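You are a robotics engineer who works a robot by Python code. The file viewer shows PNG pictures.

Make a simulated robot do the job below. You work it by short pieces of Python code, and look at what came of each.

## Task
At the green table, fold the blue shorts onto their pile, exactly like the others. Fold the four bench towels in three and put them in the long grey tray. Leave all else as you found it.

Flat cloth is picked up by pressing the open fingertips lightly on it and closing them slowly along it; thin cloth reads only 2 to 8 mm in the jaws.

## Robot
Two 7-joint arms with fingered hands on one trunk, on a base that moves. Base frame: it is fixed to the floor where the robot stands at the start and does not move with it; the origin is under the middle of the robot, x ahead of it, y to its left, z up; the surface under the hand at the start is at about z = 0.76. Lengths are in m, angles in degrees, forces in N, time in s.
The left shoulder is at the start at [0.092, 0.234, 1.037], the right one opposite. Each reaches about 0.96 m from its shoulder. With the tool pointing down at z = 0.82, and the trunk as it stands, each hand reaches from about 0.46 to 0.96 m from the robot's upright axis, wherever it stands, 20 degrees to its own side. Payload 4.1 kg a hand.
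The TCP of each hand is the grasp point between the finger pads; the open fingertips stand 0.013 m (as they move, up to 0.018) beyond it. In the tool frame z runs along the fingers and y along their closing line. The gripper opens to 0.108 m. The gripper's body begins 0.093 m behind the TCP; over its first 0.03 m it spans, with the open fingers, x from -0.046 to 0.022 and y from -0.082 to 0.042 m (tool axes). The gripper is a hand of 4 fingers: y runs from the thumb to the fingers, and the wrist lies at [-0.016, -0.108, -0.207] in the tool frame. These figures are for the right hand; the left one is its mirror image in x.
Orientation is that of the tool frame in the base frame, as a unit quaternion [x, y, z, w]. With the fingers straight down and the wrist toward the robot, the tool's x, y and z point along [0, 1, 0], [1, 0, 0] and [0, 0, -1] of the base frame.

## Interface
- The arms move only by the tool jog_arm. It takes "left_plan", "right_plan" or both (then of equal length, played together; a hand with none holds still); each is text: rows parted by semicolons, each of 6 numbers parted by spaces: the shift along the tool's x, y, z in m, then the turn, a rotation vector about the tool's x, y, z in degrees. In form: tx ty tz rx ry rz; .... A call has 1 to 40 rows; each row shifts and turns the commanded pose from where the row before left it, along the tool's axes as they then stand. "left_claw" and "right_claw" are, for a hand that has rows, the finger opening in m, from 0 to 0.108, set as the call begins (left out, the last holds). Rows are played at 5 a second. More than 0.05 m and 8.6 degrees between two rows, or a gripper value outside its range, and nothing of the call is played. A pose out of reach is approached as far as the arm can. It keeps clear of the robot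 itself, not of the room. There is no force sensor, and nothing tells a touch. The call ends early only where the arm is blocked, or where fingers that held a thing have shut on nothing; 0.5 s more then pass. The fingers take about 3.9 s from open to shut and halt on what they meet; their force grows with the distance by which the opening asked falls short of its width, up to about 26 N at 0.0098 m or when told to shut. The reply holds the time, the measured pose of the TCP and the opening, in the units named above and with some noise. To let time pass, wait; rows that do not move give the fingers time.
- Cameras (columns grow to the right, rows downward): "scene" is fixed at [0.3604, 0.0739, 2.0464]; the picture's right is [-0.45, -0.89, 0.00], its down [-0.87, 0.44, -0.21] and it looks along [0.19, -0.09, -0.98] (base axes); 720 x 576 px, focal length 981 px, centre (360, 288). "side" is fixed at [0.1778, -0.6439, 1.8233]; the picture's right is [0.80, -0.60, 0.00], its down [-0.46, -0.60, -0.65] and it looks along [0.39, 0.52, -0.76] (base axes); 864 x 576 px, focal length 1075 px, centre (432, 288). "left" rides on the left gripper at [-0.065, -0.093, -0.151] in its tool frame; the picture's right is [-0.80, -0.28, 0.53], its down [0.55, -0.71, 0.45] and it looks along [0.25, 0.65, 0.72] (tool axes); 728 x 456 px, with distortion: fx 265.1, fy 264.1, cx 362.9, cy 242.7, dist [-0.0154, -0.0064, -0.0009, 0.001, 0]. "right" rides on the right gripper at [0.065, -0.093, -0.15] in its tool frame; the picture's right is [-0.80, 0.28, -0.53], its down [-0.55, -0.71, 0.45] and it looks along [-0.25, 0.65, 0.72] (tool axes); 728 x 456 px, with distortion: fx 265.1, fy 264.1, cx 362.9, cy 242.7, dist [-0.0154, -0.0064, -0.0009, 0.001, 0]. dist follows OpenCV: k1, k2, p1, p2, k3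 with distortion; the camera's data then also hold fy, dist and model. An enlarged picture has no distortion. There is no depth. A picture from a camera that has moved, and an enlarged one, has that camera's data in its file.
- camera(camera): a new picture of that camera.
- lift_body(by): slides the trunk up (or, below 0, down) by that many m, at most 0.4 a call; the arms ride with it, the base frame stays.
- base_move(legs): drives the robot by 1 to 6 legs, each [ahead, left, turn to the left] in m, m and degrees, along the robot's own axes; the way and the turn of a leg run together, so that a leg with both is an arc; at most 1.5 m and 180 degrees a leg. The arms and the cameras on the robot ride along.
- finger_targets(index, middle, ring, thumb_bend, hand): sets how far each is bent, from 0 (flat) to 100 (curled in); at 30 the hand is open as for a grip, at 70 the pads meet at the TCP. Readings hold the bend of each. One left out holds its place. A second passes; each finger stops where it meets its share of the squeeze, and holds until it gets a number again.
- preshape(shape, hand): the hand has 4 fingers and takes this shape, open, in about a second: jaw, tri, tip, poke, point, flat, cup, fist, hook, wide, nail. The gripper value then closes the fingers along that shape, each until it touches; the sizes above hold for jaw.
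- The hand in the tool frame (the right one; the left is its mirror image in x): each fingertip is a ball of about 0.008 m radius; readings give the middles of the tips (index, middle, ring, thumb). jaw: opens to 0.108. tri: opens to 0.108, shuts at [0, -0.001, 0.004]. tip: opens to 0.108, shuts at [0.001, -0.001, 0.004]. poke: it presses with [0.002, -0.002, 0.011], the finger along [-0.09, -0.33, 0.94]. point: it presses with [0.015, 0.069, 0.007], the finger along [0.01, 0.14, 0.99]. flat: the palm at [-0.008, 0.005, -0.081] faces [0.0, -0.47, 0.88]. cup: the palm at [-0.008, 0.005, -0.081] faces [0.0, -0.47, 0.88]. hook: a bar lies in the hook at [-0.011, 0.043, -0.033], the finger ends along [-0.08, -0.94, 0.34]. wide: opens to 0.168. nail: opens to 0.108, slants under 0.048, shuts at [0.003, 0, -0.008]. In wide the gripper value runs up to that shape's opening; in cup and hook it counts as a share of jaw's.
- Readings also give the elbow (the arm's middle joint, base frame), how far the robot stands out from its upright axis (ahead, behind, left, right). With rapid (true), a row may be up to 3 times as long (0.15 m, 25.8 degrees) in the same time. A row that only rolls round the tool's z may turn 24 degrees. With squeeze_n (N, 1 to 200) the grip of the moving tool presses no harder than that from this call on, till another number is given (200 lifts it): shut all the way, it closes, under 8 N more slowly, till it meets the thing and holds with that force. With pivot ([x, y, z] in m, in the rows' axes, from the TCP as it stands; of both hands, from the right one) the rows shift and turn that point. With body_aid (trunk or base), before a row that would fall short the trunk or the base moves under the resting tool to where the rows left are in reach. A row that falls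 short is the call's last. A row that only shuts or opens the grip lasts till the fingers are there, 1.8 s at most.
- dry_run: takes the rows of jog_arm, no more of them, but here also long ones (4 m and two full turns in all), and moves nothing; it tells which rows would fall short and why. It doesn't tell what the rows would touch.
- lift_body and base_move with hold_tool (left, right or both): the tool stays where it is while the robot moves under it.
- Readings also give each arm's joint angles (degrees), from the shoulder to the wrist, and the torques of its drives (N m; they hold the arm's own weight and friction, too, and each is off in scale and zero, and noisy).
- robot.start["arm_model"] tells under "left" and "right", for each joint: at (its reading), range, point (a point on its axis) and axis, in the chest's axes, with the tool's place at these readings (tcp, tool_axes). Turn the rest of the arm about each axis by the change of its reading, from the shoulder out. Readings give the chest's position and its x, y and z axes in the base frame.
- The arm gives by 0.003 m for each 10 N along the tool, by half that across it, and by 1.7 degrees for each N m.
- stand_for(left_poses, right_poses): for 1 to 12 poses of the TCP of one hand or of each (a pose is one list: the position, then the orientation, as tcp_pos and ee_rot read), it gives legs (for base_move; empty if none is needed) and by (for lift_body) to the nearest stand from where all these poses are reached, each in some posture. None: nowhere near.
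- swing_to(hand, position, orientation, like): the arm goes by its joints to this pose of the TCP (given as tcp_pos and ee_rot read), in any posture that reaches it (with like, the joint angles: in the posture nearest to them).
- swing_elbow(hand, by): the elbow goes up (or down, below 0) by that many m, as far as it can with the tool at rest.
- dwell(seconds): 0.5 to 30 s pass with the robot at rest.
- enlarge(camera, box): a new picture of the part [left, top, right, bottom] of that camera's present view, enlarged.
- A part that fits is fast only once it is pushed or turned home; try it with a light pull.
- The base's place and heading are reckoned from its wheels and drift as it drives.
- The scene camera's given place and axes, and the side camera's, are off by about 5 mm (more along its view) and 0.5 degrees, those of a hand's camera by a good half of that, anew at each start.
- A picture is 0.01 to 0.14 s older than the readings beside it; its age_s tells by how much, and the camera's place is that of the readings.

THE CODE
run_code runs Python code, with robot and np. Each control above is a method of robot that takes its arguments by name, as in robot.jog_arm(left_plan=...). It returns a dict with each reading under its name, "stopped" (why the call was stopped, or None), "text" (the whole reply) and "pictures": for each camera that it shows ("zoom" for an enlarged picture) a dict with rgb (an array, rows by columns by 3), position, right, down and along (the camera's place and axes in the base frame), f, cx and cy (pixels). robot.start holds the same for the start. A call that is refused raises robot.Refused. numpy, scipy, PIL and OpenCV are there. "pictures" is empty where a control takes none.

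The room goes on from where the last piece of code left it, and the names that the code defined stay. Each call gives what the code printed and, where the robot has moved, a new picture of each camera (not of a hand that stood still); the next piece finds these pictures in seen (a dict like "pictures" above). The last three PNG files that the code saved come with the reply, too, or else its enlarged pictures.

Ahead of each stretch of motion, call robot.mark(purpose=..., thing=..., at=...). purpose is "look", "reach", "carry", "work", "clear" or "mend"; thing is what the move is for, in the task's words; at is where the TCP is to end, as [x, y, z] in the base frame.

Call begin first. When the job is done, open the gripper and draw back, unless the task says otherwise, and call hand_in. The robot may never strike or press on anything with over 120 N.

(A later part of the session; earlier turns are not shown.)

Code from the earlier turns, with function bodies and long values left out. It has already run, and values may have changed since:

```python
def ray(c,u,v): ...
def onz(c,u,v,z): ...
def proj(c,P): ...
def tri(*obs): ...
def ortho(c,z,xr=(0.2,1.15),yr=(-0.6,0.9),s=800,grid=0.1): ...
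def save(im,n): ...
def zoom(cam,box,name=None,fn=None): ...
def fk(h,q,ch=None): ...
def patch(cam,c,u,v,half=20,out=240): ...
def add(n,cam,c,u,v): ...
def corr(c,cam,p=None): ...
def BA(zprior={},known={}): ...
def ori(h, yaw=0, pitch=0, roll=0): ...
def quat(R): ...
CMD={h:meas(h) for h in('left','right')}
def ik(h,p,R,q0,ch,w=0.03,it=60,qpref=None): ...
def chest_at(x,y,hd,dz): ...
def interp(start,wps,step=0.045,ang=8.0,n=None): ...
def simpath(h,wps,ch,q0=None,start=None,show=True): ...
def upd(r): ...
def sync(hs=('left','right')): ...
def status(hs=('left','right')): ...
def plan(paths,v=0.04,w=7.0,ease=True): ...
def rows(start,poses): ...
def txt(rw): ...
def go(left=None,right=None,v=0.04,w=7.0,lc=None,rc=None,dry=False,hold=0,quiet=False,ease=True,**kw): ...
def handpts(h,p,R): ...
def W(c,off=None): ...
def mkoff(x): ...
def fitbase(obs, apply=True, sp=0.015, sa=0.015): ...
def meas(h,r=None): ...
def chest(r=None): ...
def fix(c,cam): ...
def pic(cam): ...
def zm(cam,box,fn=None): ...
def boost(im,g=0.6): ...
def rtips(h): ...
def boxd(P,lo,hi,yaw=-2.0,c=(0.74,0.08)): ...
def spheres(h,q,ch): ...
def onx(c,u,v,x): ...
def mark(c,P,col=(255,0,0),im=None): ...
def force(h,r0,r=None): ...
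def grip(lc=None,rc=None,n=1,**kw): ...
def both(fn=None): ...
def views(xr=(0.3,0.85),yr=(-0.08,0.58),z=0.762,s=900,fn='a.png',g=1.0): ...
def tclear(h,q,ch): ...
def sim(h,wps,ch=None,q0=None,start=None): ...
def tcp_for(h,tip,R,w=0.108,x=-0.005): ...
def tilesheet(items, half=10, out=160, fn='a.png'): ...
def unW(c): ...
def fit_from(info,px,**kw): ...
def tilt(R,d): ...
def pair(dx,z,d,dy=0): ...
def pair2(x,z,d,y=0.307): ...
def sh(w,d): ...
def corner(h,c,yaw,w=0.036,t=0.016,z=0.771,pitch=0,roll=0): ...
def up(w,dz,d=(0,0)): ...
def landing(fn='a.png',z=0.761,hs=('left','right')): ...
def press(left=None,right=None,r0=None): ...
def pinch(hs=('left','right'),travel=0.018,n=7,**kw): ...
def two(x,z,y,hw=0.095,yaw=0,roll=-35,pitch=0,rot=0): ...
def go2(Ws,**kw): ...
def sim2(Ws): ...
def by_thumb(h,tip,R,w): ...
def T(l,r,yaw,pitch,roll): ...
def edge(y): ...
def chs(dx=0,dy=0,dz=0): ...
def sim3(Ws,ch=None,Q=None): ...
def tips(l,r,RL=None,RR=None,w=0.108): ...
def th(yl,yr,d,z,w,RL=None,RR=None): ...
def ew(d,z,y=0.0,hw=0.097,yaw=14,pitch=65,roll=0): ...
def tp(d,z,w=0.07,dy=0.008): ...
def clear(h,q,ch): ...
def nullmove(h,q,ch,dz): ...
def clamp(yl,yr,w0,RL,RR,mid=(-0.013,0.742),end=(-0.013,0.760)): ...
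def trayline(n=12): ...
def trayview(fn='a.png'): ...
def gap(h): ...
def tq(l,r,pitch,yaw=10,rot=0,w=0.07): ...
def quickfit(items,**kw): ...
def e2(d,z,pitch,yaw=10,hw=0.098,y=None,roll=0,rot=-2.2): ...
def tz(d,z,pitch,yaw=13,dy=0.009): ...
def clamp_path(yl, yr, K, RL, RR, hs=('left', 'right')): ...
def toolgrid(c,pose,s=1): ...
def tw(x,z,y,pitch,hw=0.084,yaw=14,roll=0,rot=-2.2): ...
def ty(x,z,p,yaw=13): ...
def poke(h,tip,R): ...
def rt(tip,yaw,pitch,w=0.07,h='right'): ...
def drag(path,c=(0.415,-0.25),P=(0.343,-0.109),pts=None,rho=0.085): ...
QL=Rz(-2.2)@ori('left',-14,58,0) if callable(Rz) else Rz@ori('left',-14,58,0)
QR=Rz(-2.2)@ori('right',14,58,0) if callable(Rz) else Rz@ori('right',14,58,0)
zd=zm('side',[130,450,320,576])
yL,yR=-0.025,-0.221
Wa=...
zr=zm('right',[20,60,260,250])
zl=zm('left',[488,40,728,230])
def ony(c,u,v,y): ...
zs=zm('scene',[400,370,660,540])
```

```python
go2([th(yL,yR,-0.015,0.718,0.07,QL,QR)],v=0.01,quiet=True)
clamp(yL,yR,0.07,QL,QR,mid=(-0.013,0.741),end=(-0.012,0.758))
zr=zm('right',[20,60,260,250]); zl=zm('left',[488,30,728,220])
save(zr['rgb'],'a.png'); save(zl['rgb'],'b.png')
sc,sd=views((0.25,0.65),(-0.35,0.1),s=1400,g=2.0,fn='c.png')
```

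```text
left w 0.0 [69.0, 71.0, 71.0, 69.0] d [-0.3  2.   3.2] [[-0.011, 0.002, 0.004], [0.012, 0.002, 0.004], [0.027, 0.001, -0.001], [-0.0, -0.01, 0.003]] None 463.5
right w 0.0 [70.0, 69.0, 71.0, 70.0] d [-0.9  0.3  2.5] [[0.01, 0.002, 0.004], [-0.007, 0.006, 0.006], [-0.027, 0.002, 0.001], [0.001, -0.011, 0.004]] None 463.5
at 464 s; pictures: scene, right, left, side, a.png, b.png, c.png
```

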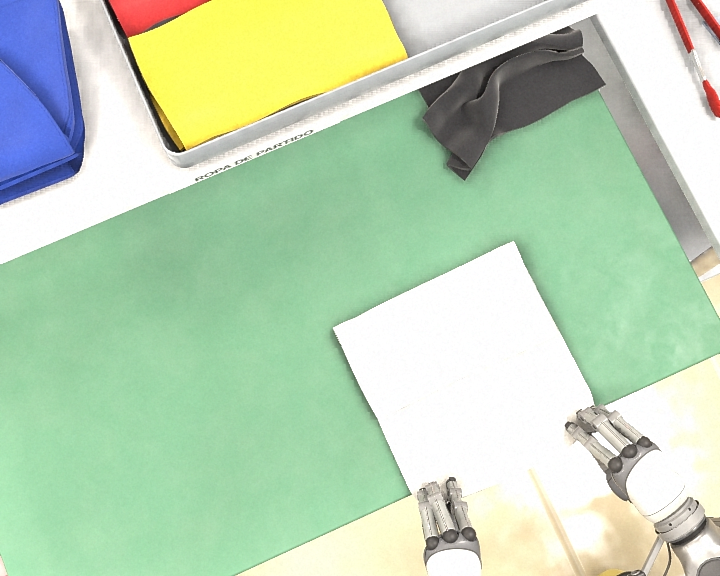

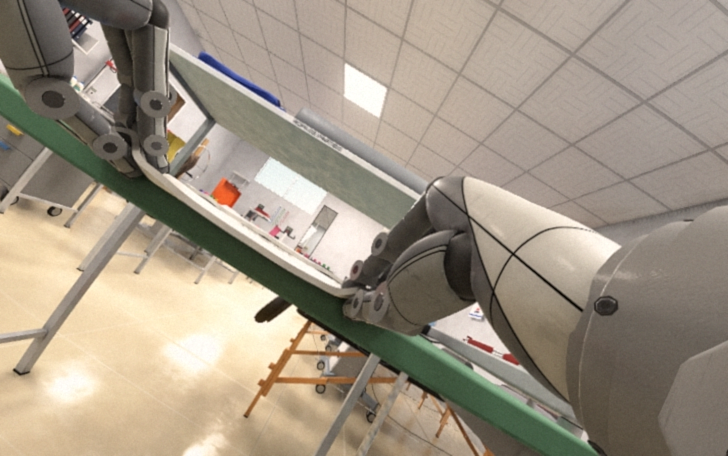

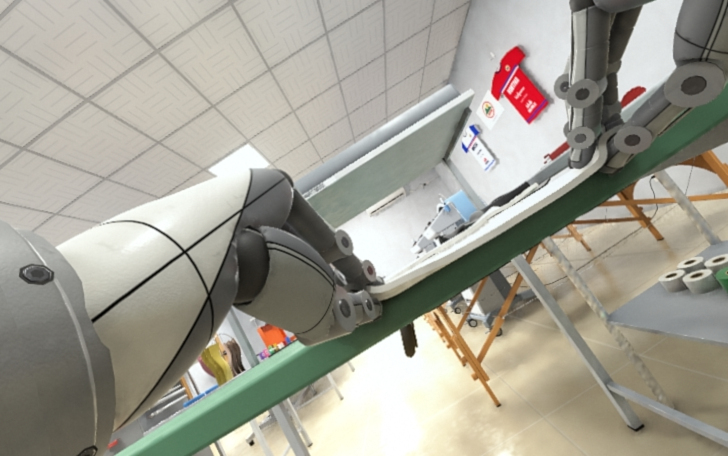

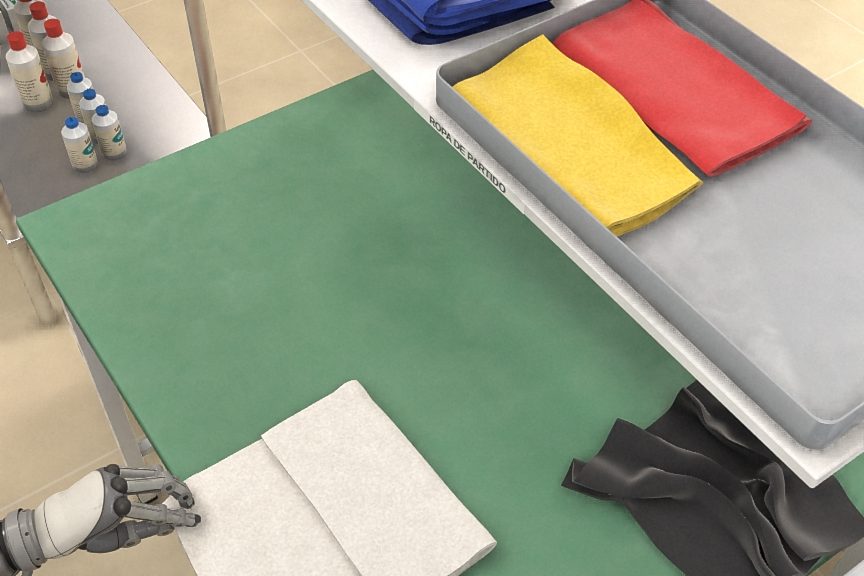

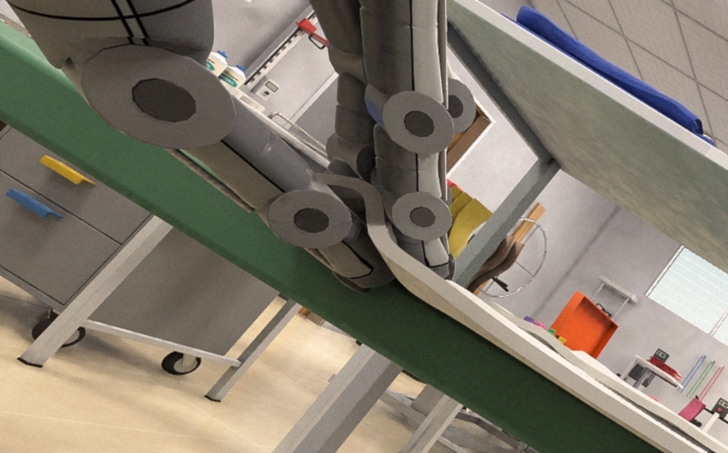

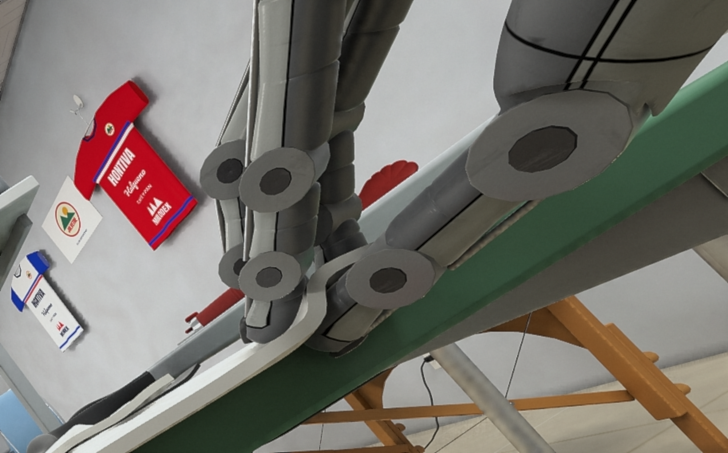

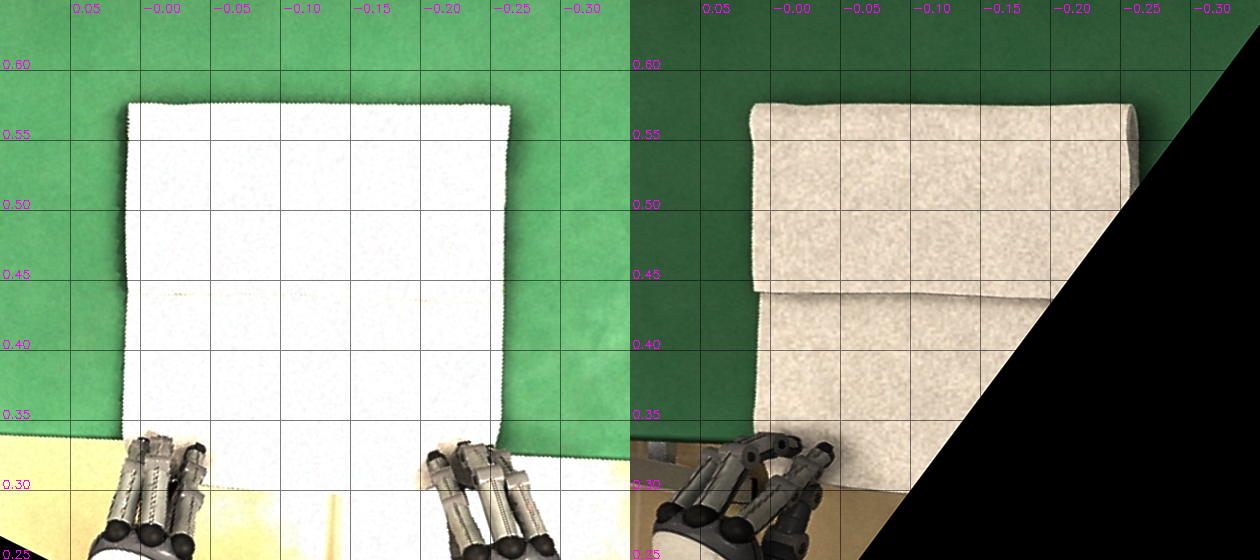

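```python
hw=(CMD['left'][0][1]-CMD['right'][0][1])/2; yc=(CMD['left'][0][1]+CMD['right'][0][1])/2; print(hw,yc)
F=lambda d,z,p,yaw=12,dy=0,rot=-2.2: e2(d,z,p,yaw=yaw,hw=hw+0.001,y=yc+dy,rot=rot)
W2=[F(-0.075,0.783,56,14,0.001),F(-0.148,0.803,47,13,0.002),F(-0.117,0.853,34,12,0.002),F(-0.056,0.882,16,11,0.001,-1.8),F(0.005,0.867,-4,10,0,-1.4),F(0.049,0.806,-25,10,-0.001,-1.2)]
Q2=sim3(W2); go2(W2,dry=True)
```

```text
0.09565103283531494 -0.12304456867082474
l [ 0.26  -0.025  0.783] e0.000 [  9  52 -62 107 -85 -48 127] elb [-0.12  0.33  0.92] wr [0.04 0.05 0.81] shelf (0.418, 12) table (0.143, 18)
l [ 0.187 -0.024  0.803] e0.000 [  1  56 -63 123 -72 -51 108] elb [-0.16  0.34  0.93] wr [-0.03  0.05  0.87] shelf (0.469, 12) table (0.197, 18)
l [ 0.218 -0.024  0.853] e0.000 [ 12  58 -64 137 -37 -61  84] elb [-0.1   0.35  0.95] wr [0.02 0.04 0.96] shelf (0.463, 12) table (0.245, 18)
l [ 0.278 -0.025  0.882] e0.000 [ 34  59 -63 140   5 -74  75] elb [0.01 0.34 1.01] wr [0.12 0.03 1.05] shelf (0.398, 14) table (0.244, 18)
l [ 0.339 -0.026  0.867] e0.000 [ 51  56 -63 125  39 -76  68] elb [0.08 0.31 1.06] wr [0.25 0.01 1.08] shelf (0.332, 14) table (0.216, 17)
l [ 0.382 -0.027  0.806] e0.000 [ 59  45 -66  99  62 -79  53] elb [0.14 0.24 1.06] wr [ 0.38 -0.01  1.04] shelf (0.299, 18) table (0.13, 17)
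r [ 0.253 -0.219  0.783] e0.000 [ 21  33 -80 104 -72 -71 107] elb [-0.03 -0.61  0.86] wr [ 0.03 -0.28  0.81] shelf (0.411, 12) table (0.144, 18)
r [ 0.18  -0.218  0.803] e0.000 [ 15  32 -82 118 -66 -77  91] elb [-0.07 -0.61  0.84] wr [-0.04 -0.28  0.86] shelf (0.46, 12) table (0.198, 18)
r [ 0.211 -0.218  0.853] e0.000 [ 21  28 -75 130 -42 -86  72] elb [-0.03 -0.58  0.85] wr [ 0.01 -0.27  0.96] shelf (0.454, 12) table (0.245, 18)
r [ 0.272 -0.219  0.882] e0.000 [ 32  23 -59 131  -8 -99  62] elb [ 0.05 -0.54  0.87] wr [ 0.12 -0.26  1.05] shelf (0.387, 14) table (0.237, 4)
r [ 0.334 -0.22   0.867] e0.000 [  41   20  -47  116   20 -103   58] elb [ 0.11 -0.51  0.91] wr [ 0.24 -0.25  1.08] shelf (0.32, 14) table (0.201, 4)
r [ 0.378 -0.221  0.806] e0.000 [  48   15  -43   90   37 -101   49] elb [ 0.14 -0.47  0.94] wr [ 0.37 -0.24  1.04] shelf (0.287, 18) table (0.13, 17)
15 rows every row is in reach
left fingertips at the last pose, as now bent (base frame): [[0.375, -0.042, 0.801], [0.379, -0.018, 0.802], [0.381, -0.004, 0.807], [0.366, -0.031, 0.807]]
right fingertips at the last pose, as now bent (base frame): [[0.368, -0.217, 0.801], [0.374, -0.237, 0.797], [0.375, -0.252, 0.803], [0.358, -0.227, 0.806]]
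at 464 s; pictures: scene, side
```

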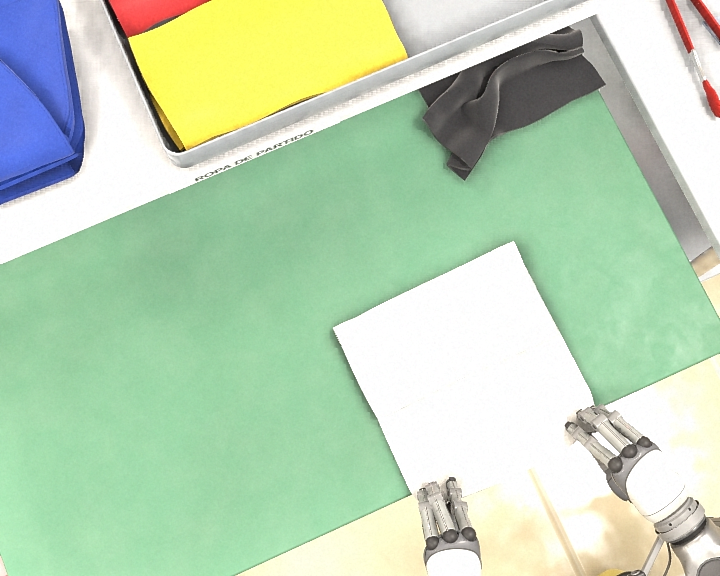

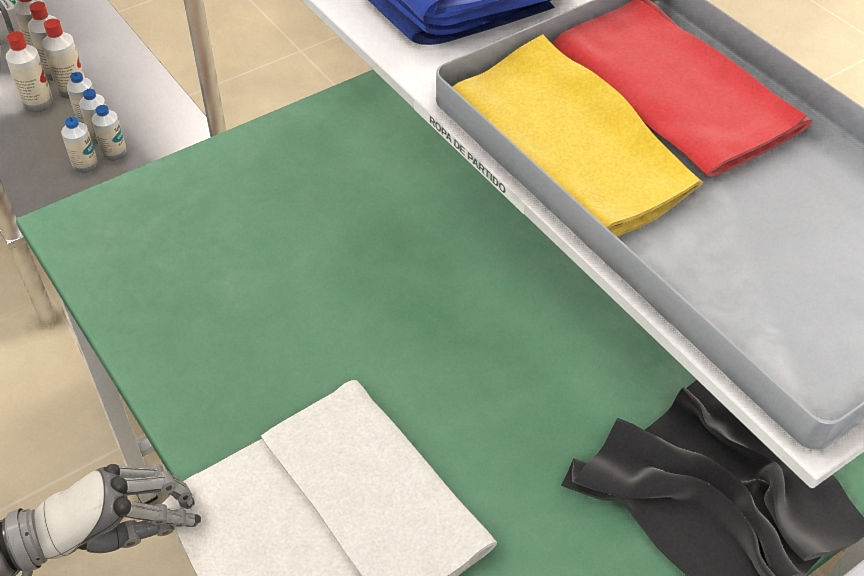

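```python
robot.mark(purpose='work',thing='white towel, second fold',at=[float(v) for v in W2[-1][0][0]])
go2(W2,v=[0.016,0.016,0.016,0.018,0.018,0.014],w=5.5)
sc,sd=views((0.22,0.55),(-0.35,0.1),s=1400,g=2.0,fn='c.png')
```

```text
left [ 0.3816 -0.0266  0.8063] d [-0.7  0.8  0.3] 0.2deg w 0.0 q [58, 46, -66, 101, 62, -79, 54] elb [0.135, 0.24, 1.062]
right [ 0.3767 -0.2189  0.8065] d [-1.5  1.8  0.5] 0.5deg w 0.0 q [47, 15, -42, 91, 36, -103, 49] elb [0.126, -0.472, 0.935]
t 469.7 base [-0.2532, -0.1977, -0.0] chest [-0.2524, -0.1981, 1.1693] stopped None
at 470 s; pictures: scene, right, left, side, c.png
```

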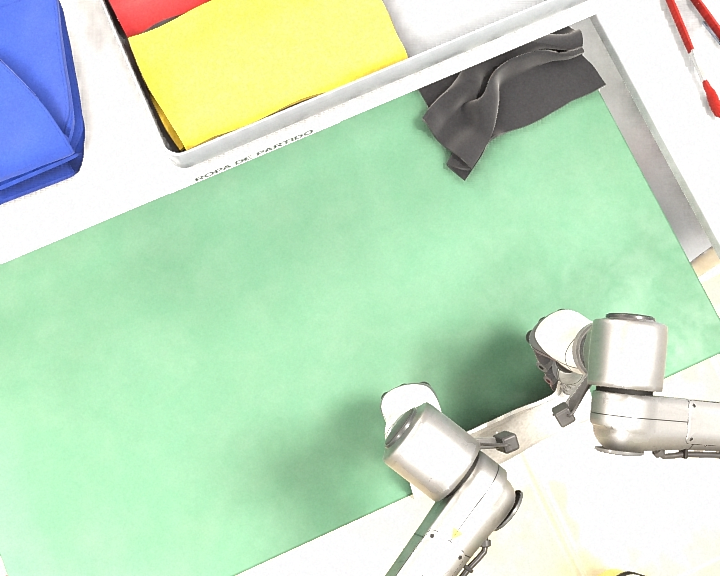

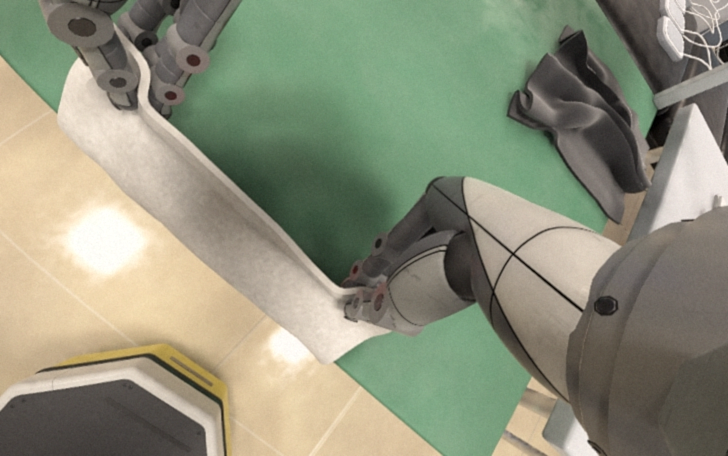

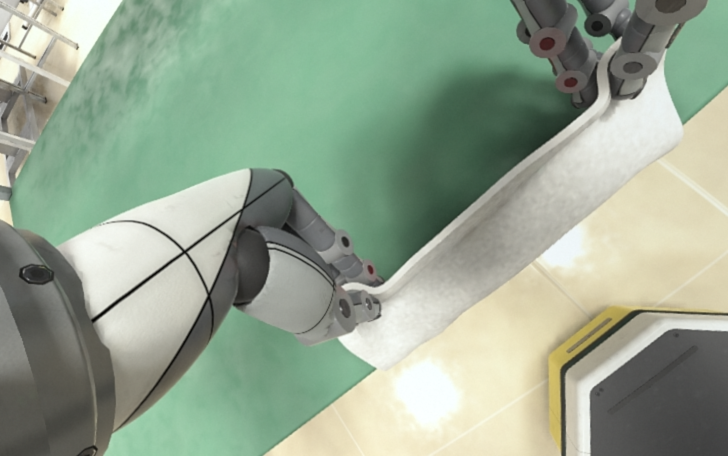

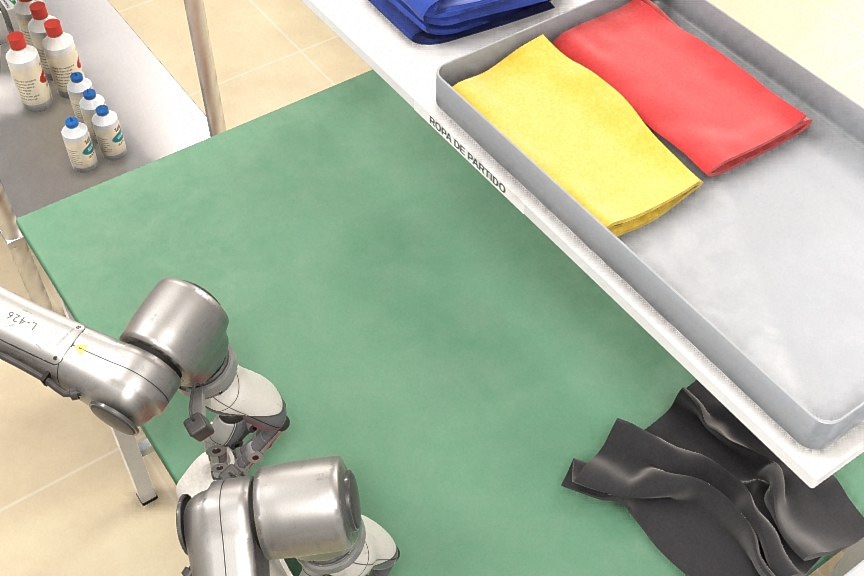

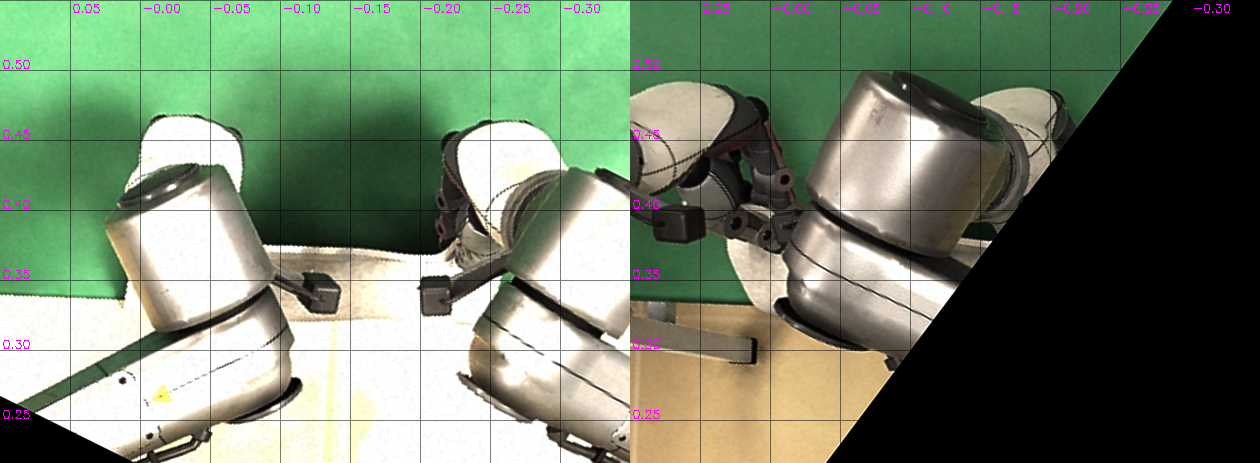

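```python
Wd=[F(0.095,0.852,-8,10,0),F(0.185,0.886,10,10,-0.003),F(0.255,0.892,22,10,-0.006),F(0.299,0.887,28,10,-0.008)]
sim3(Wd)
robot.mark(purpose='mend',thing='white towel, draw it back onto the table',at=[float(v) for v in Wd[-1][0][0]])
go2(Wd,v=[0.018,0.024,0.022,0.014],w=6)
zd=zm('side',[130,450,320,576]); save(boost(zd['rgb'],1.4),'a.png')
zs=zm('scene',[400,370,660,540]); save(boost(zs['rgb'],4.0),'b.png')
sc,sd=views((0.25,0.75),(-0.40,0.1),s=1200,g=2.0,fn='c.png')
```

```text
l [ 0.43  -0.026  0.852] e0.000 [ 57  49 -64 105  49 -71  56] elb [0.13 0.26 1.07] wr [0.36 0.01 1.07] shelf (0.254, 18) table (0.149, 18)
l [ 0.52  -0.029  0.886] e0.000 [ 56  46 -61  96  33 -57  57] elb [0.13 0.25 1.05] wr [0.38 0.02 1.07] shelf (0.163, 14) table (0.207, 18)
l [ 0.59  -0.032  0.892] e0.000 [ 55  40 -59  83  20 -44  58] elb [0.14 0.22 1.03] wr [0.42 0.02 1.04] shelf (0.106, 14) table (0.17, 2)
l [ 0.634 -0.034  0.887] e0.000 [ 55  34 -57  70  13 -34  59] elb [0.15 0.19 1.01] wr [0.45 0.02 1.02] shelf (0.079, 14) table (0.141, 2)
r [ 0.423 -0.22   0.852] e0.000 [ 47  16 -41  96  24 -96  49] elb [ 0.14 -0.48  0.94] wr [ 0.35 -0.25  1.07] shelf (0.245, 18) table (0.15, 18)
r [ 0.513 -0.223  0.886] e0.000 [ 49  17 -42  89  13 -77  49] elb [ 0.15 -0.48  0.95] wr [ 0.37 -0.26  1.07] shelf (0.155, 14) table (0.186, 4)
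r [ 0.582 -0.226  0.892] e0.000 [ 51  16 -43  77   4 -59  52] elb [ 0.15 -0.47  0.96] wr [ 0.41 -0.27  1.04] shelf (0.098, 14) table (0.175, 2)
r [ 0.626 -0.228  0.887] e0.000 [ 53  14 -43  65  -3 -47  55] elb [ 0.16 -0.45  0.96] wr [ 0.44 -0.27  1.02] shelf (0.073, 14) table (0.144, 2)
left [ 0.6337 -0.0337  0.8881] d [-0.1  0.8  1.1] 0.1deg w 0.0 q [55, 35, -57, 72, 13, -34, 59] elb [0.144, 0.187, 1.014]
right [ 0.626  -0.2272  0.8857] d [-0.3  0.4 -1.3] 0.1deg w 0.0 q [53, 15, -45, 66, -2, -48, 57] elb [0.149, -0.465, 0.966]
t 474.4 base [-0.2532, -0.1977, -0.0] chest [-0.2514, -0.1984, 1.1693] stopped None
at 475 s; pictures: scene, right, left, side, a.png, b.png, c.png
```

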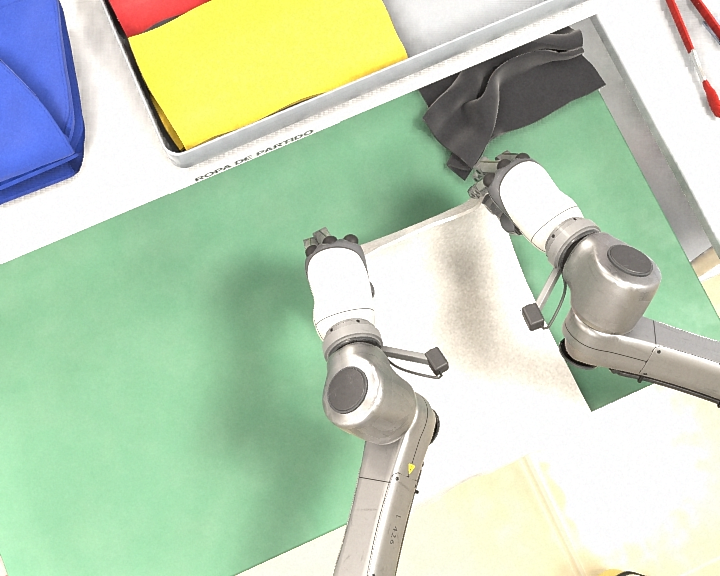

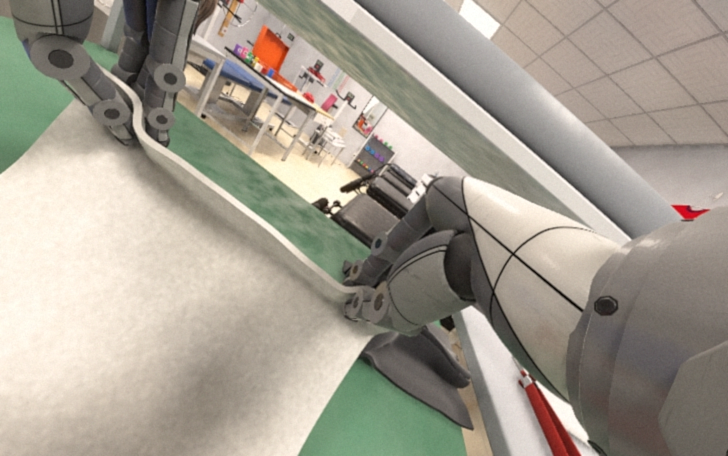

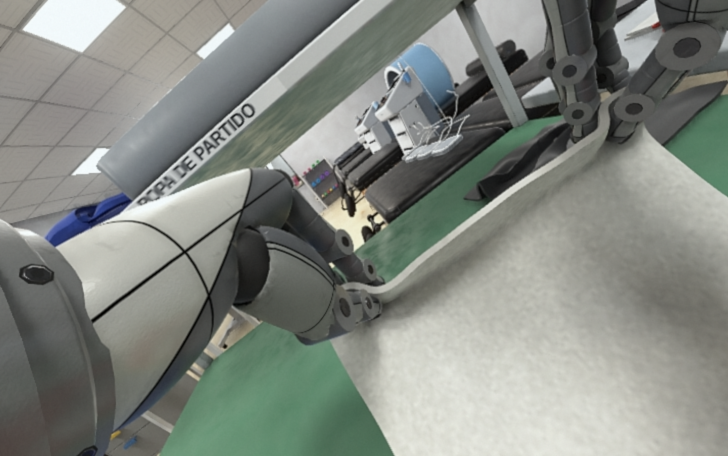

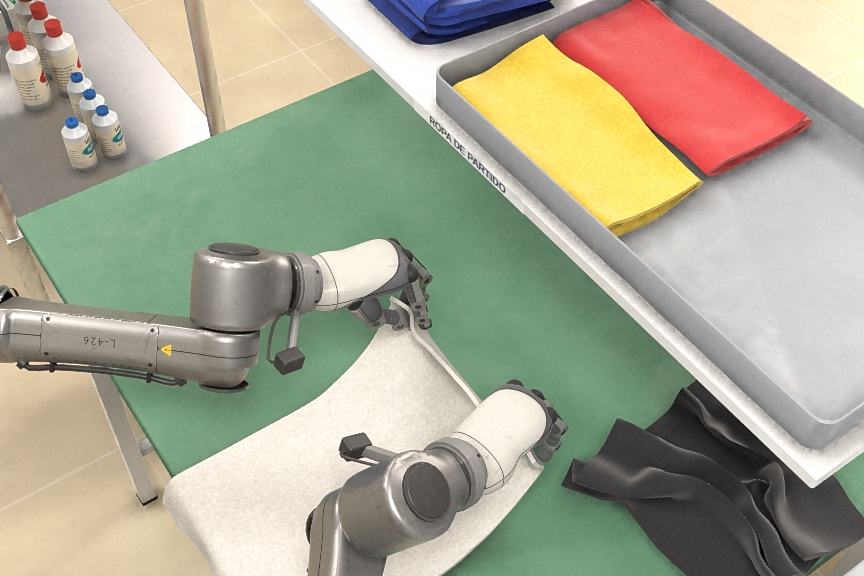

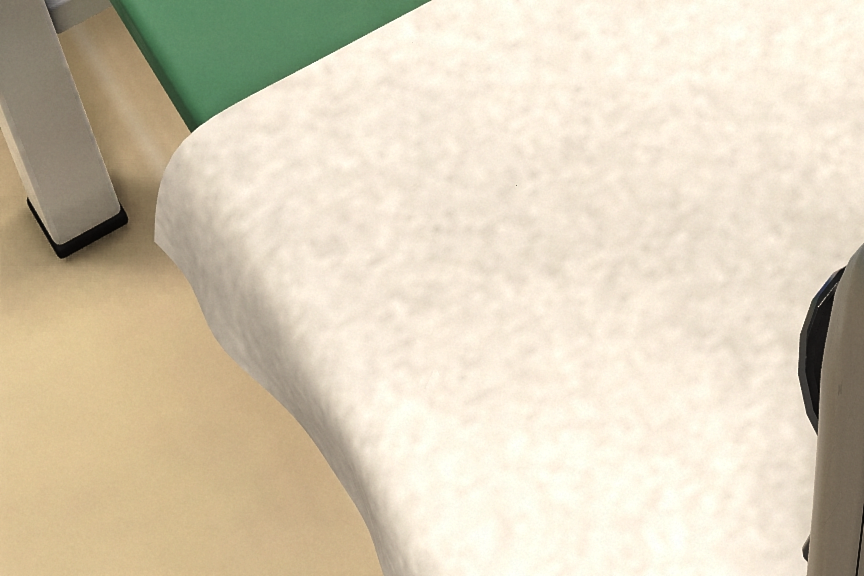

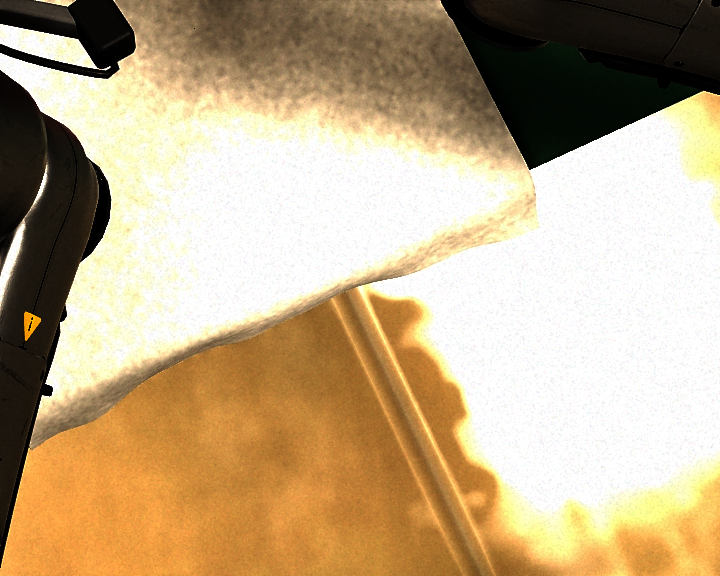

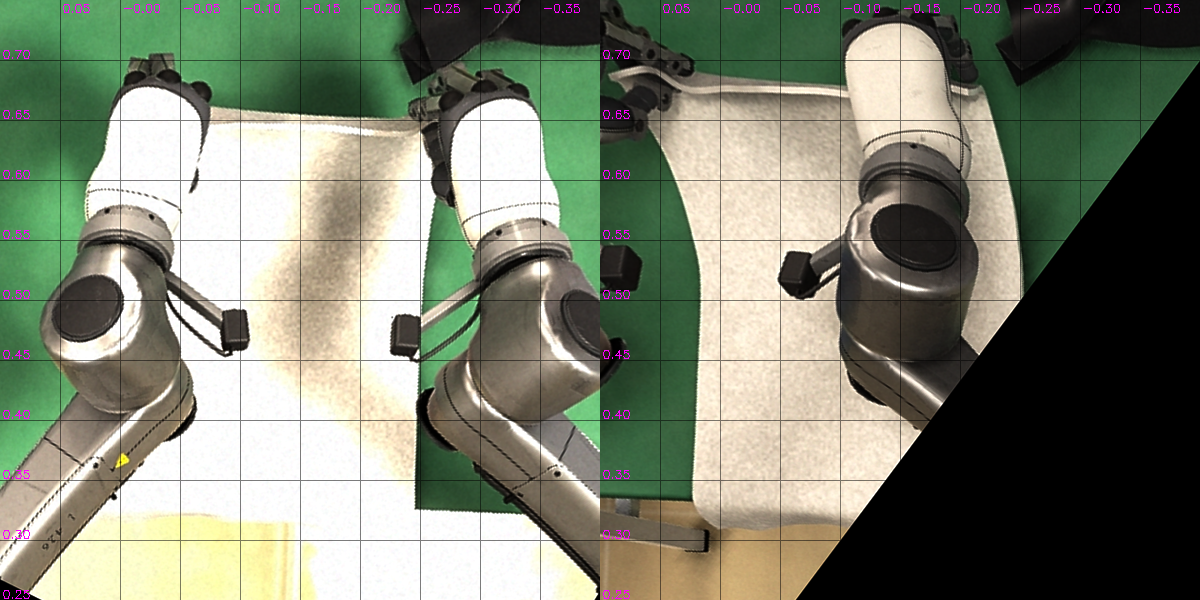

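```python
print(tri((zd,155,240),(zs,30,447)), [ony(zd,155,240,y).round(3) for y in (0.02,0.024)], onz(zd,192,131,0.764).round(3), onz(zs,529,168,0.764).round(3),onz(zs,537,228,0.735).round(3))
go2([F(0.315,0.886,28,10,-0.004)],v=0.008)
zd=zm('side',[130,450,320,576]); save(boost(zd['rgb'],1.4),'a.png')
zs=zm('scene',[400,370,660,540]); save(boost(zs['rgb'],4.0),'b.png')
sc,sd=views((0.25,0.75),(-0.40,0.1),s=1200,g=2.0,fn='c.png')
```

```text
(array([0.3156, 0.0228, 0.7266]), [0.0, 0.0]) [array([0.315, 0.02 , 0.731]), array([0.316, 0.024, 0.725])] [0.333 0.022 0.764] [ 0.326 -0.245  0.764] [ 0.299 -0.241  0.735]
left [ 0.6497 -0.03    0.8855] d [-0.1  0.5 -0.5] 0.1deg w 0.0 q [56, 34, -57, 67, 15, -31, 58] elb [0.151, 0.175, 1.019]
right [ 0.6423 -0.2227  0.8847] d [-0.2  0.9 -1.3] 0.1deg w 0.0 q [55, 14, -45, 61, -2, -45, 57] elb [0.157, -0.451, 0.976]
t 476.7 base [-0.2532, -0.1977, -0.0] chest [-0.2512, -0.1983, 1.1693] stopped None
at 477 s; pictures: scene, right, left, side, a.png, b.png, c.png
```

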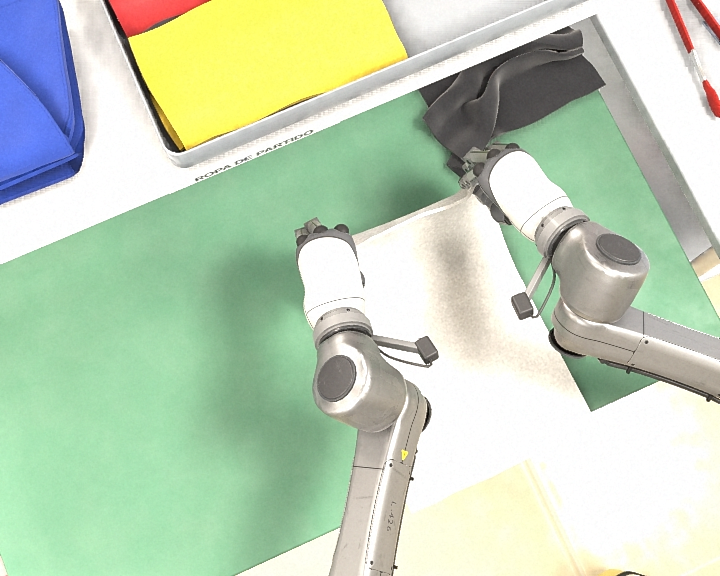

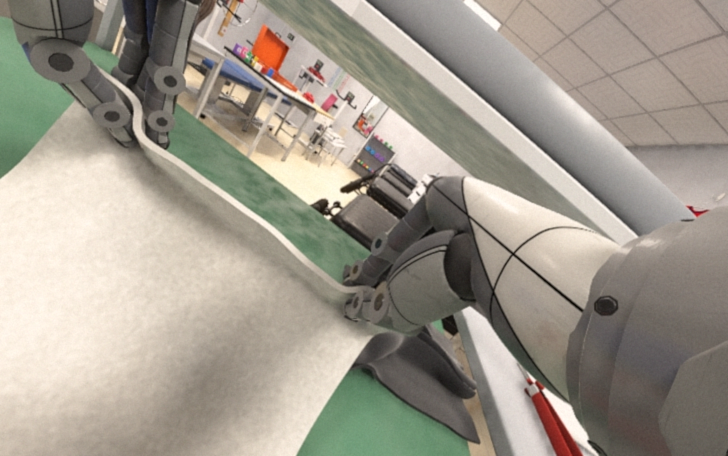

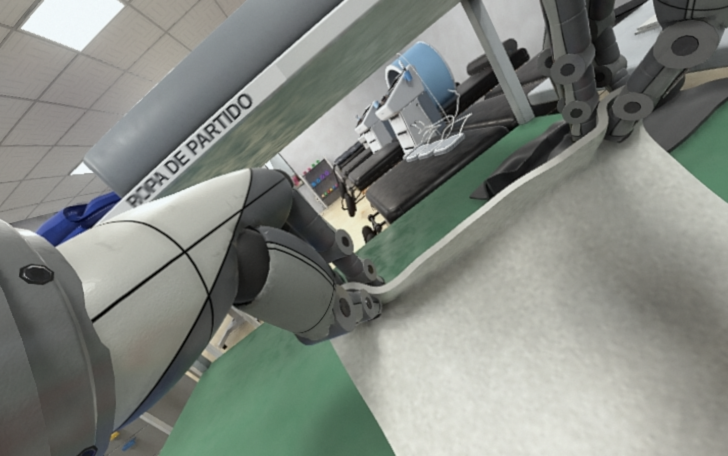

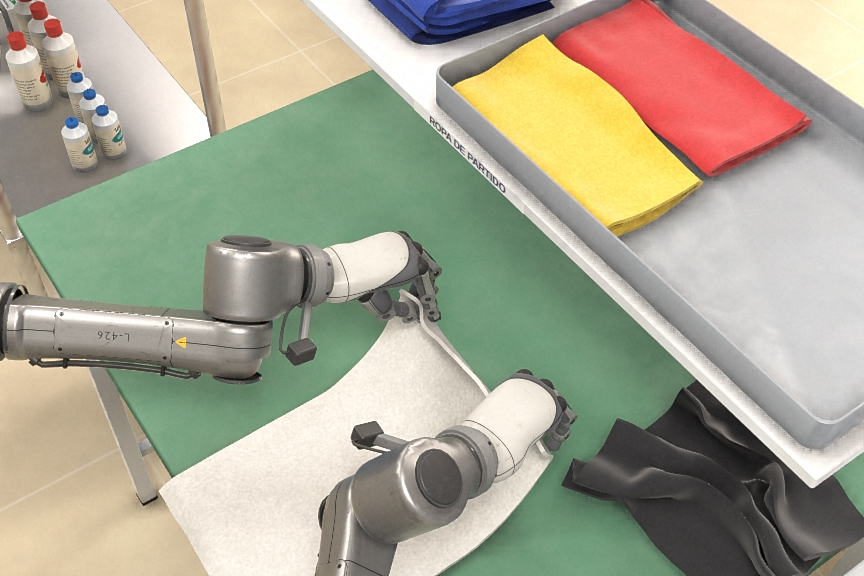

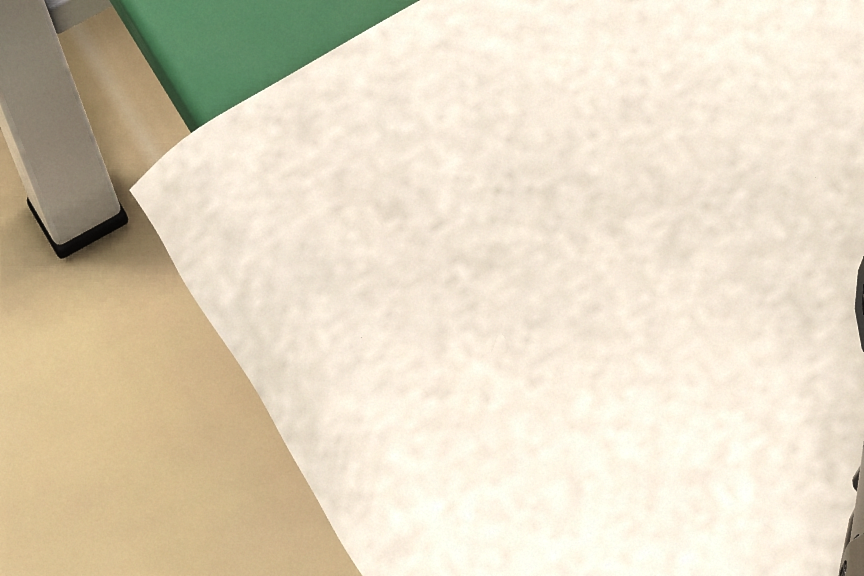

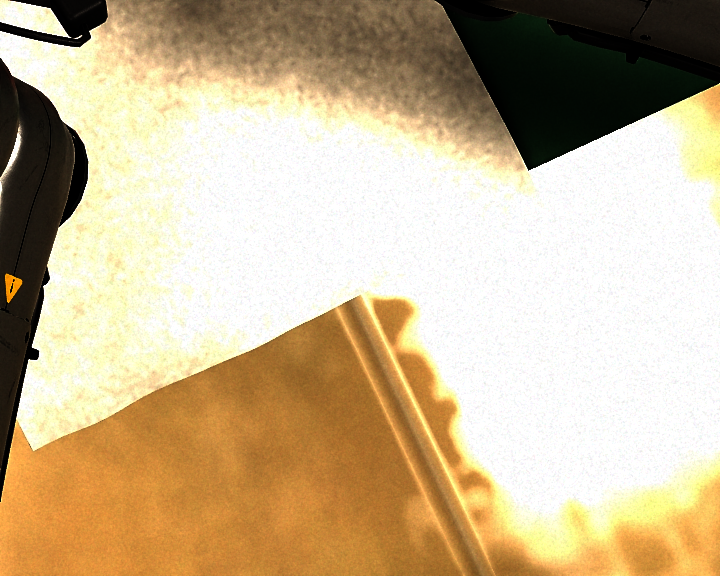

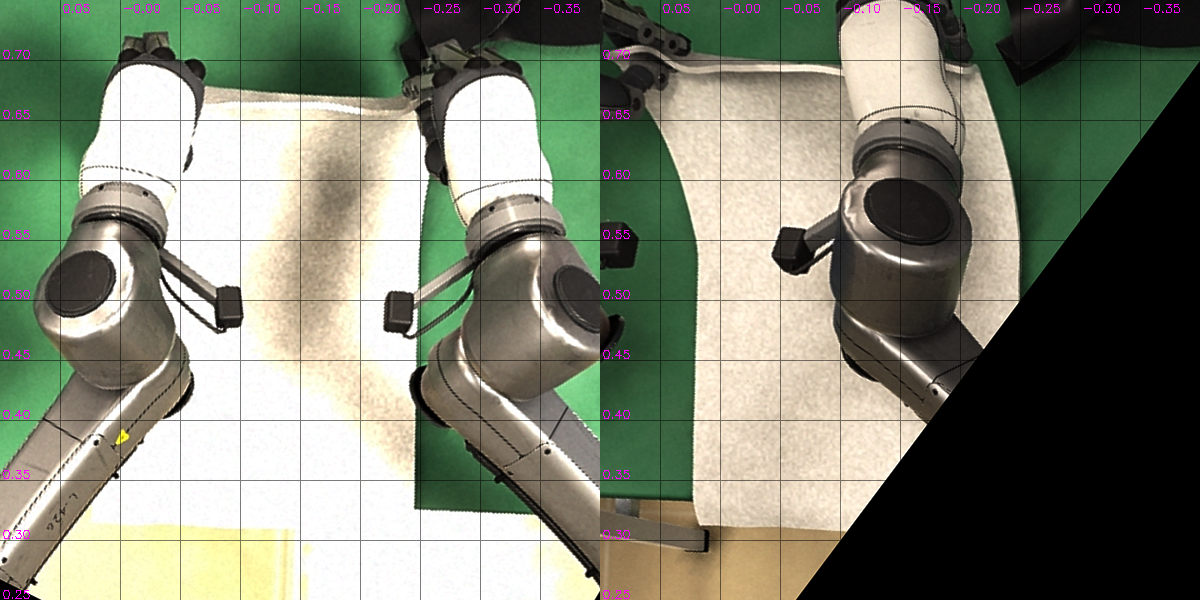

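```python
print(tri((zd,130,190),(zs,34,450)))
G=lambda d,z,p,y,yaw=10,rot=-1.8: e2(d,z,p,yaw=yaw,hw=0.0967,y=y,rot=rot)
Wf=[G(0.268,0.872,30,-0.123),G(0.211,0.837,32,-0.118),G(0.156,0.794,34,-0.1145)]
robot.mark(purpose='work',thing='white towel, first fold',at=[float(v) for v in Wf[-1][0][0]])
go2(Wf,v=[0.018,0.018,0.014],w=6)
sc,sd=views((0.25,0.75),(-0.40,0.1),s=1200,g=2.0,fn='c.png')
```

```text
(array([0.3142, 0.0228, 0.753 ]), [0.0003, 0.0003])
left [ 0.4908 -0.0176  0.7942] d [0.2 0.2 0.2] 0.3deg w 0.0 q [27, 36, -46, 92, -18, -34, 69] elb [0.01, 0.231, 0.896]
right [ 0.4842 -0.2108  0.7932] d [-0.4  0.3 -0.8] 0.2deg w 0.0 q [30, 15, -48, 85, -29, -50, 68] elb [0.036, -0.494, 0.857]
t 480.6 base [-0.2532, -0.1977, -0.0] chest [-0.253, -0.1982, 1.169] stopped None
at 481 s; pictures: scene, right, left, side, c.png
```

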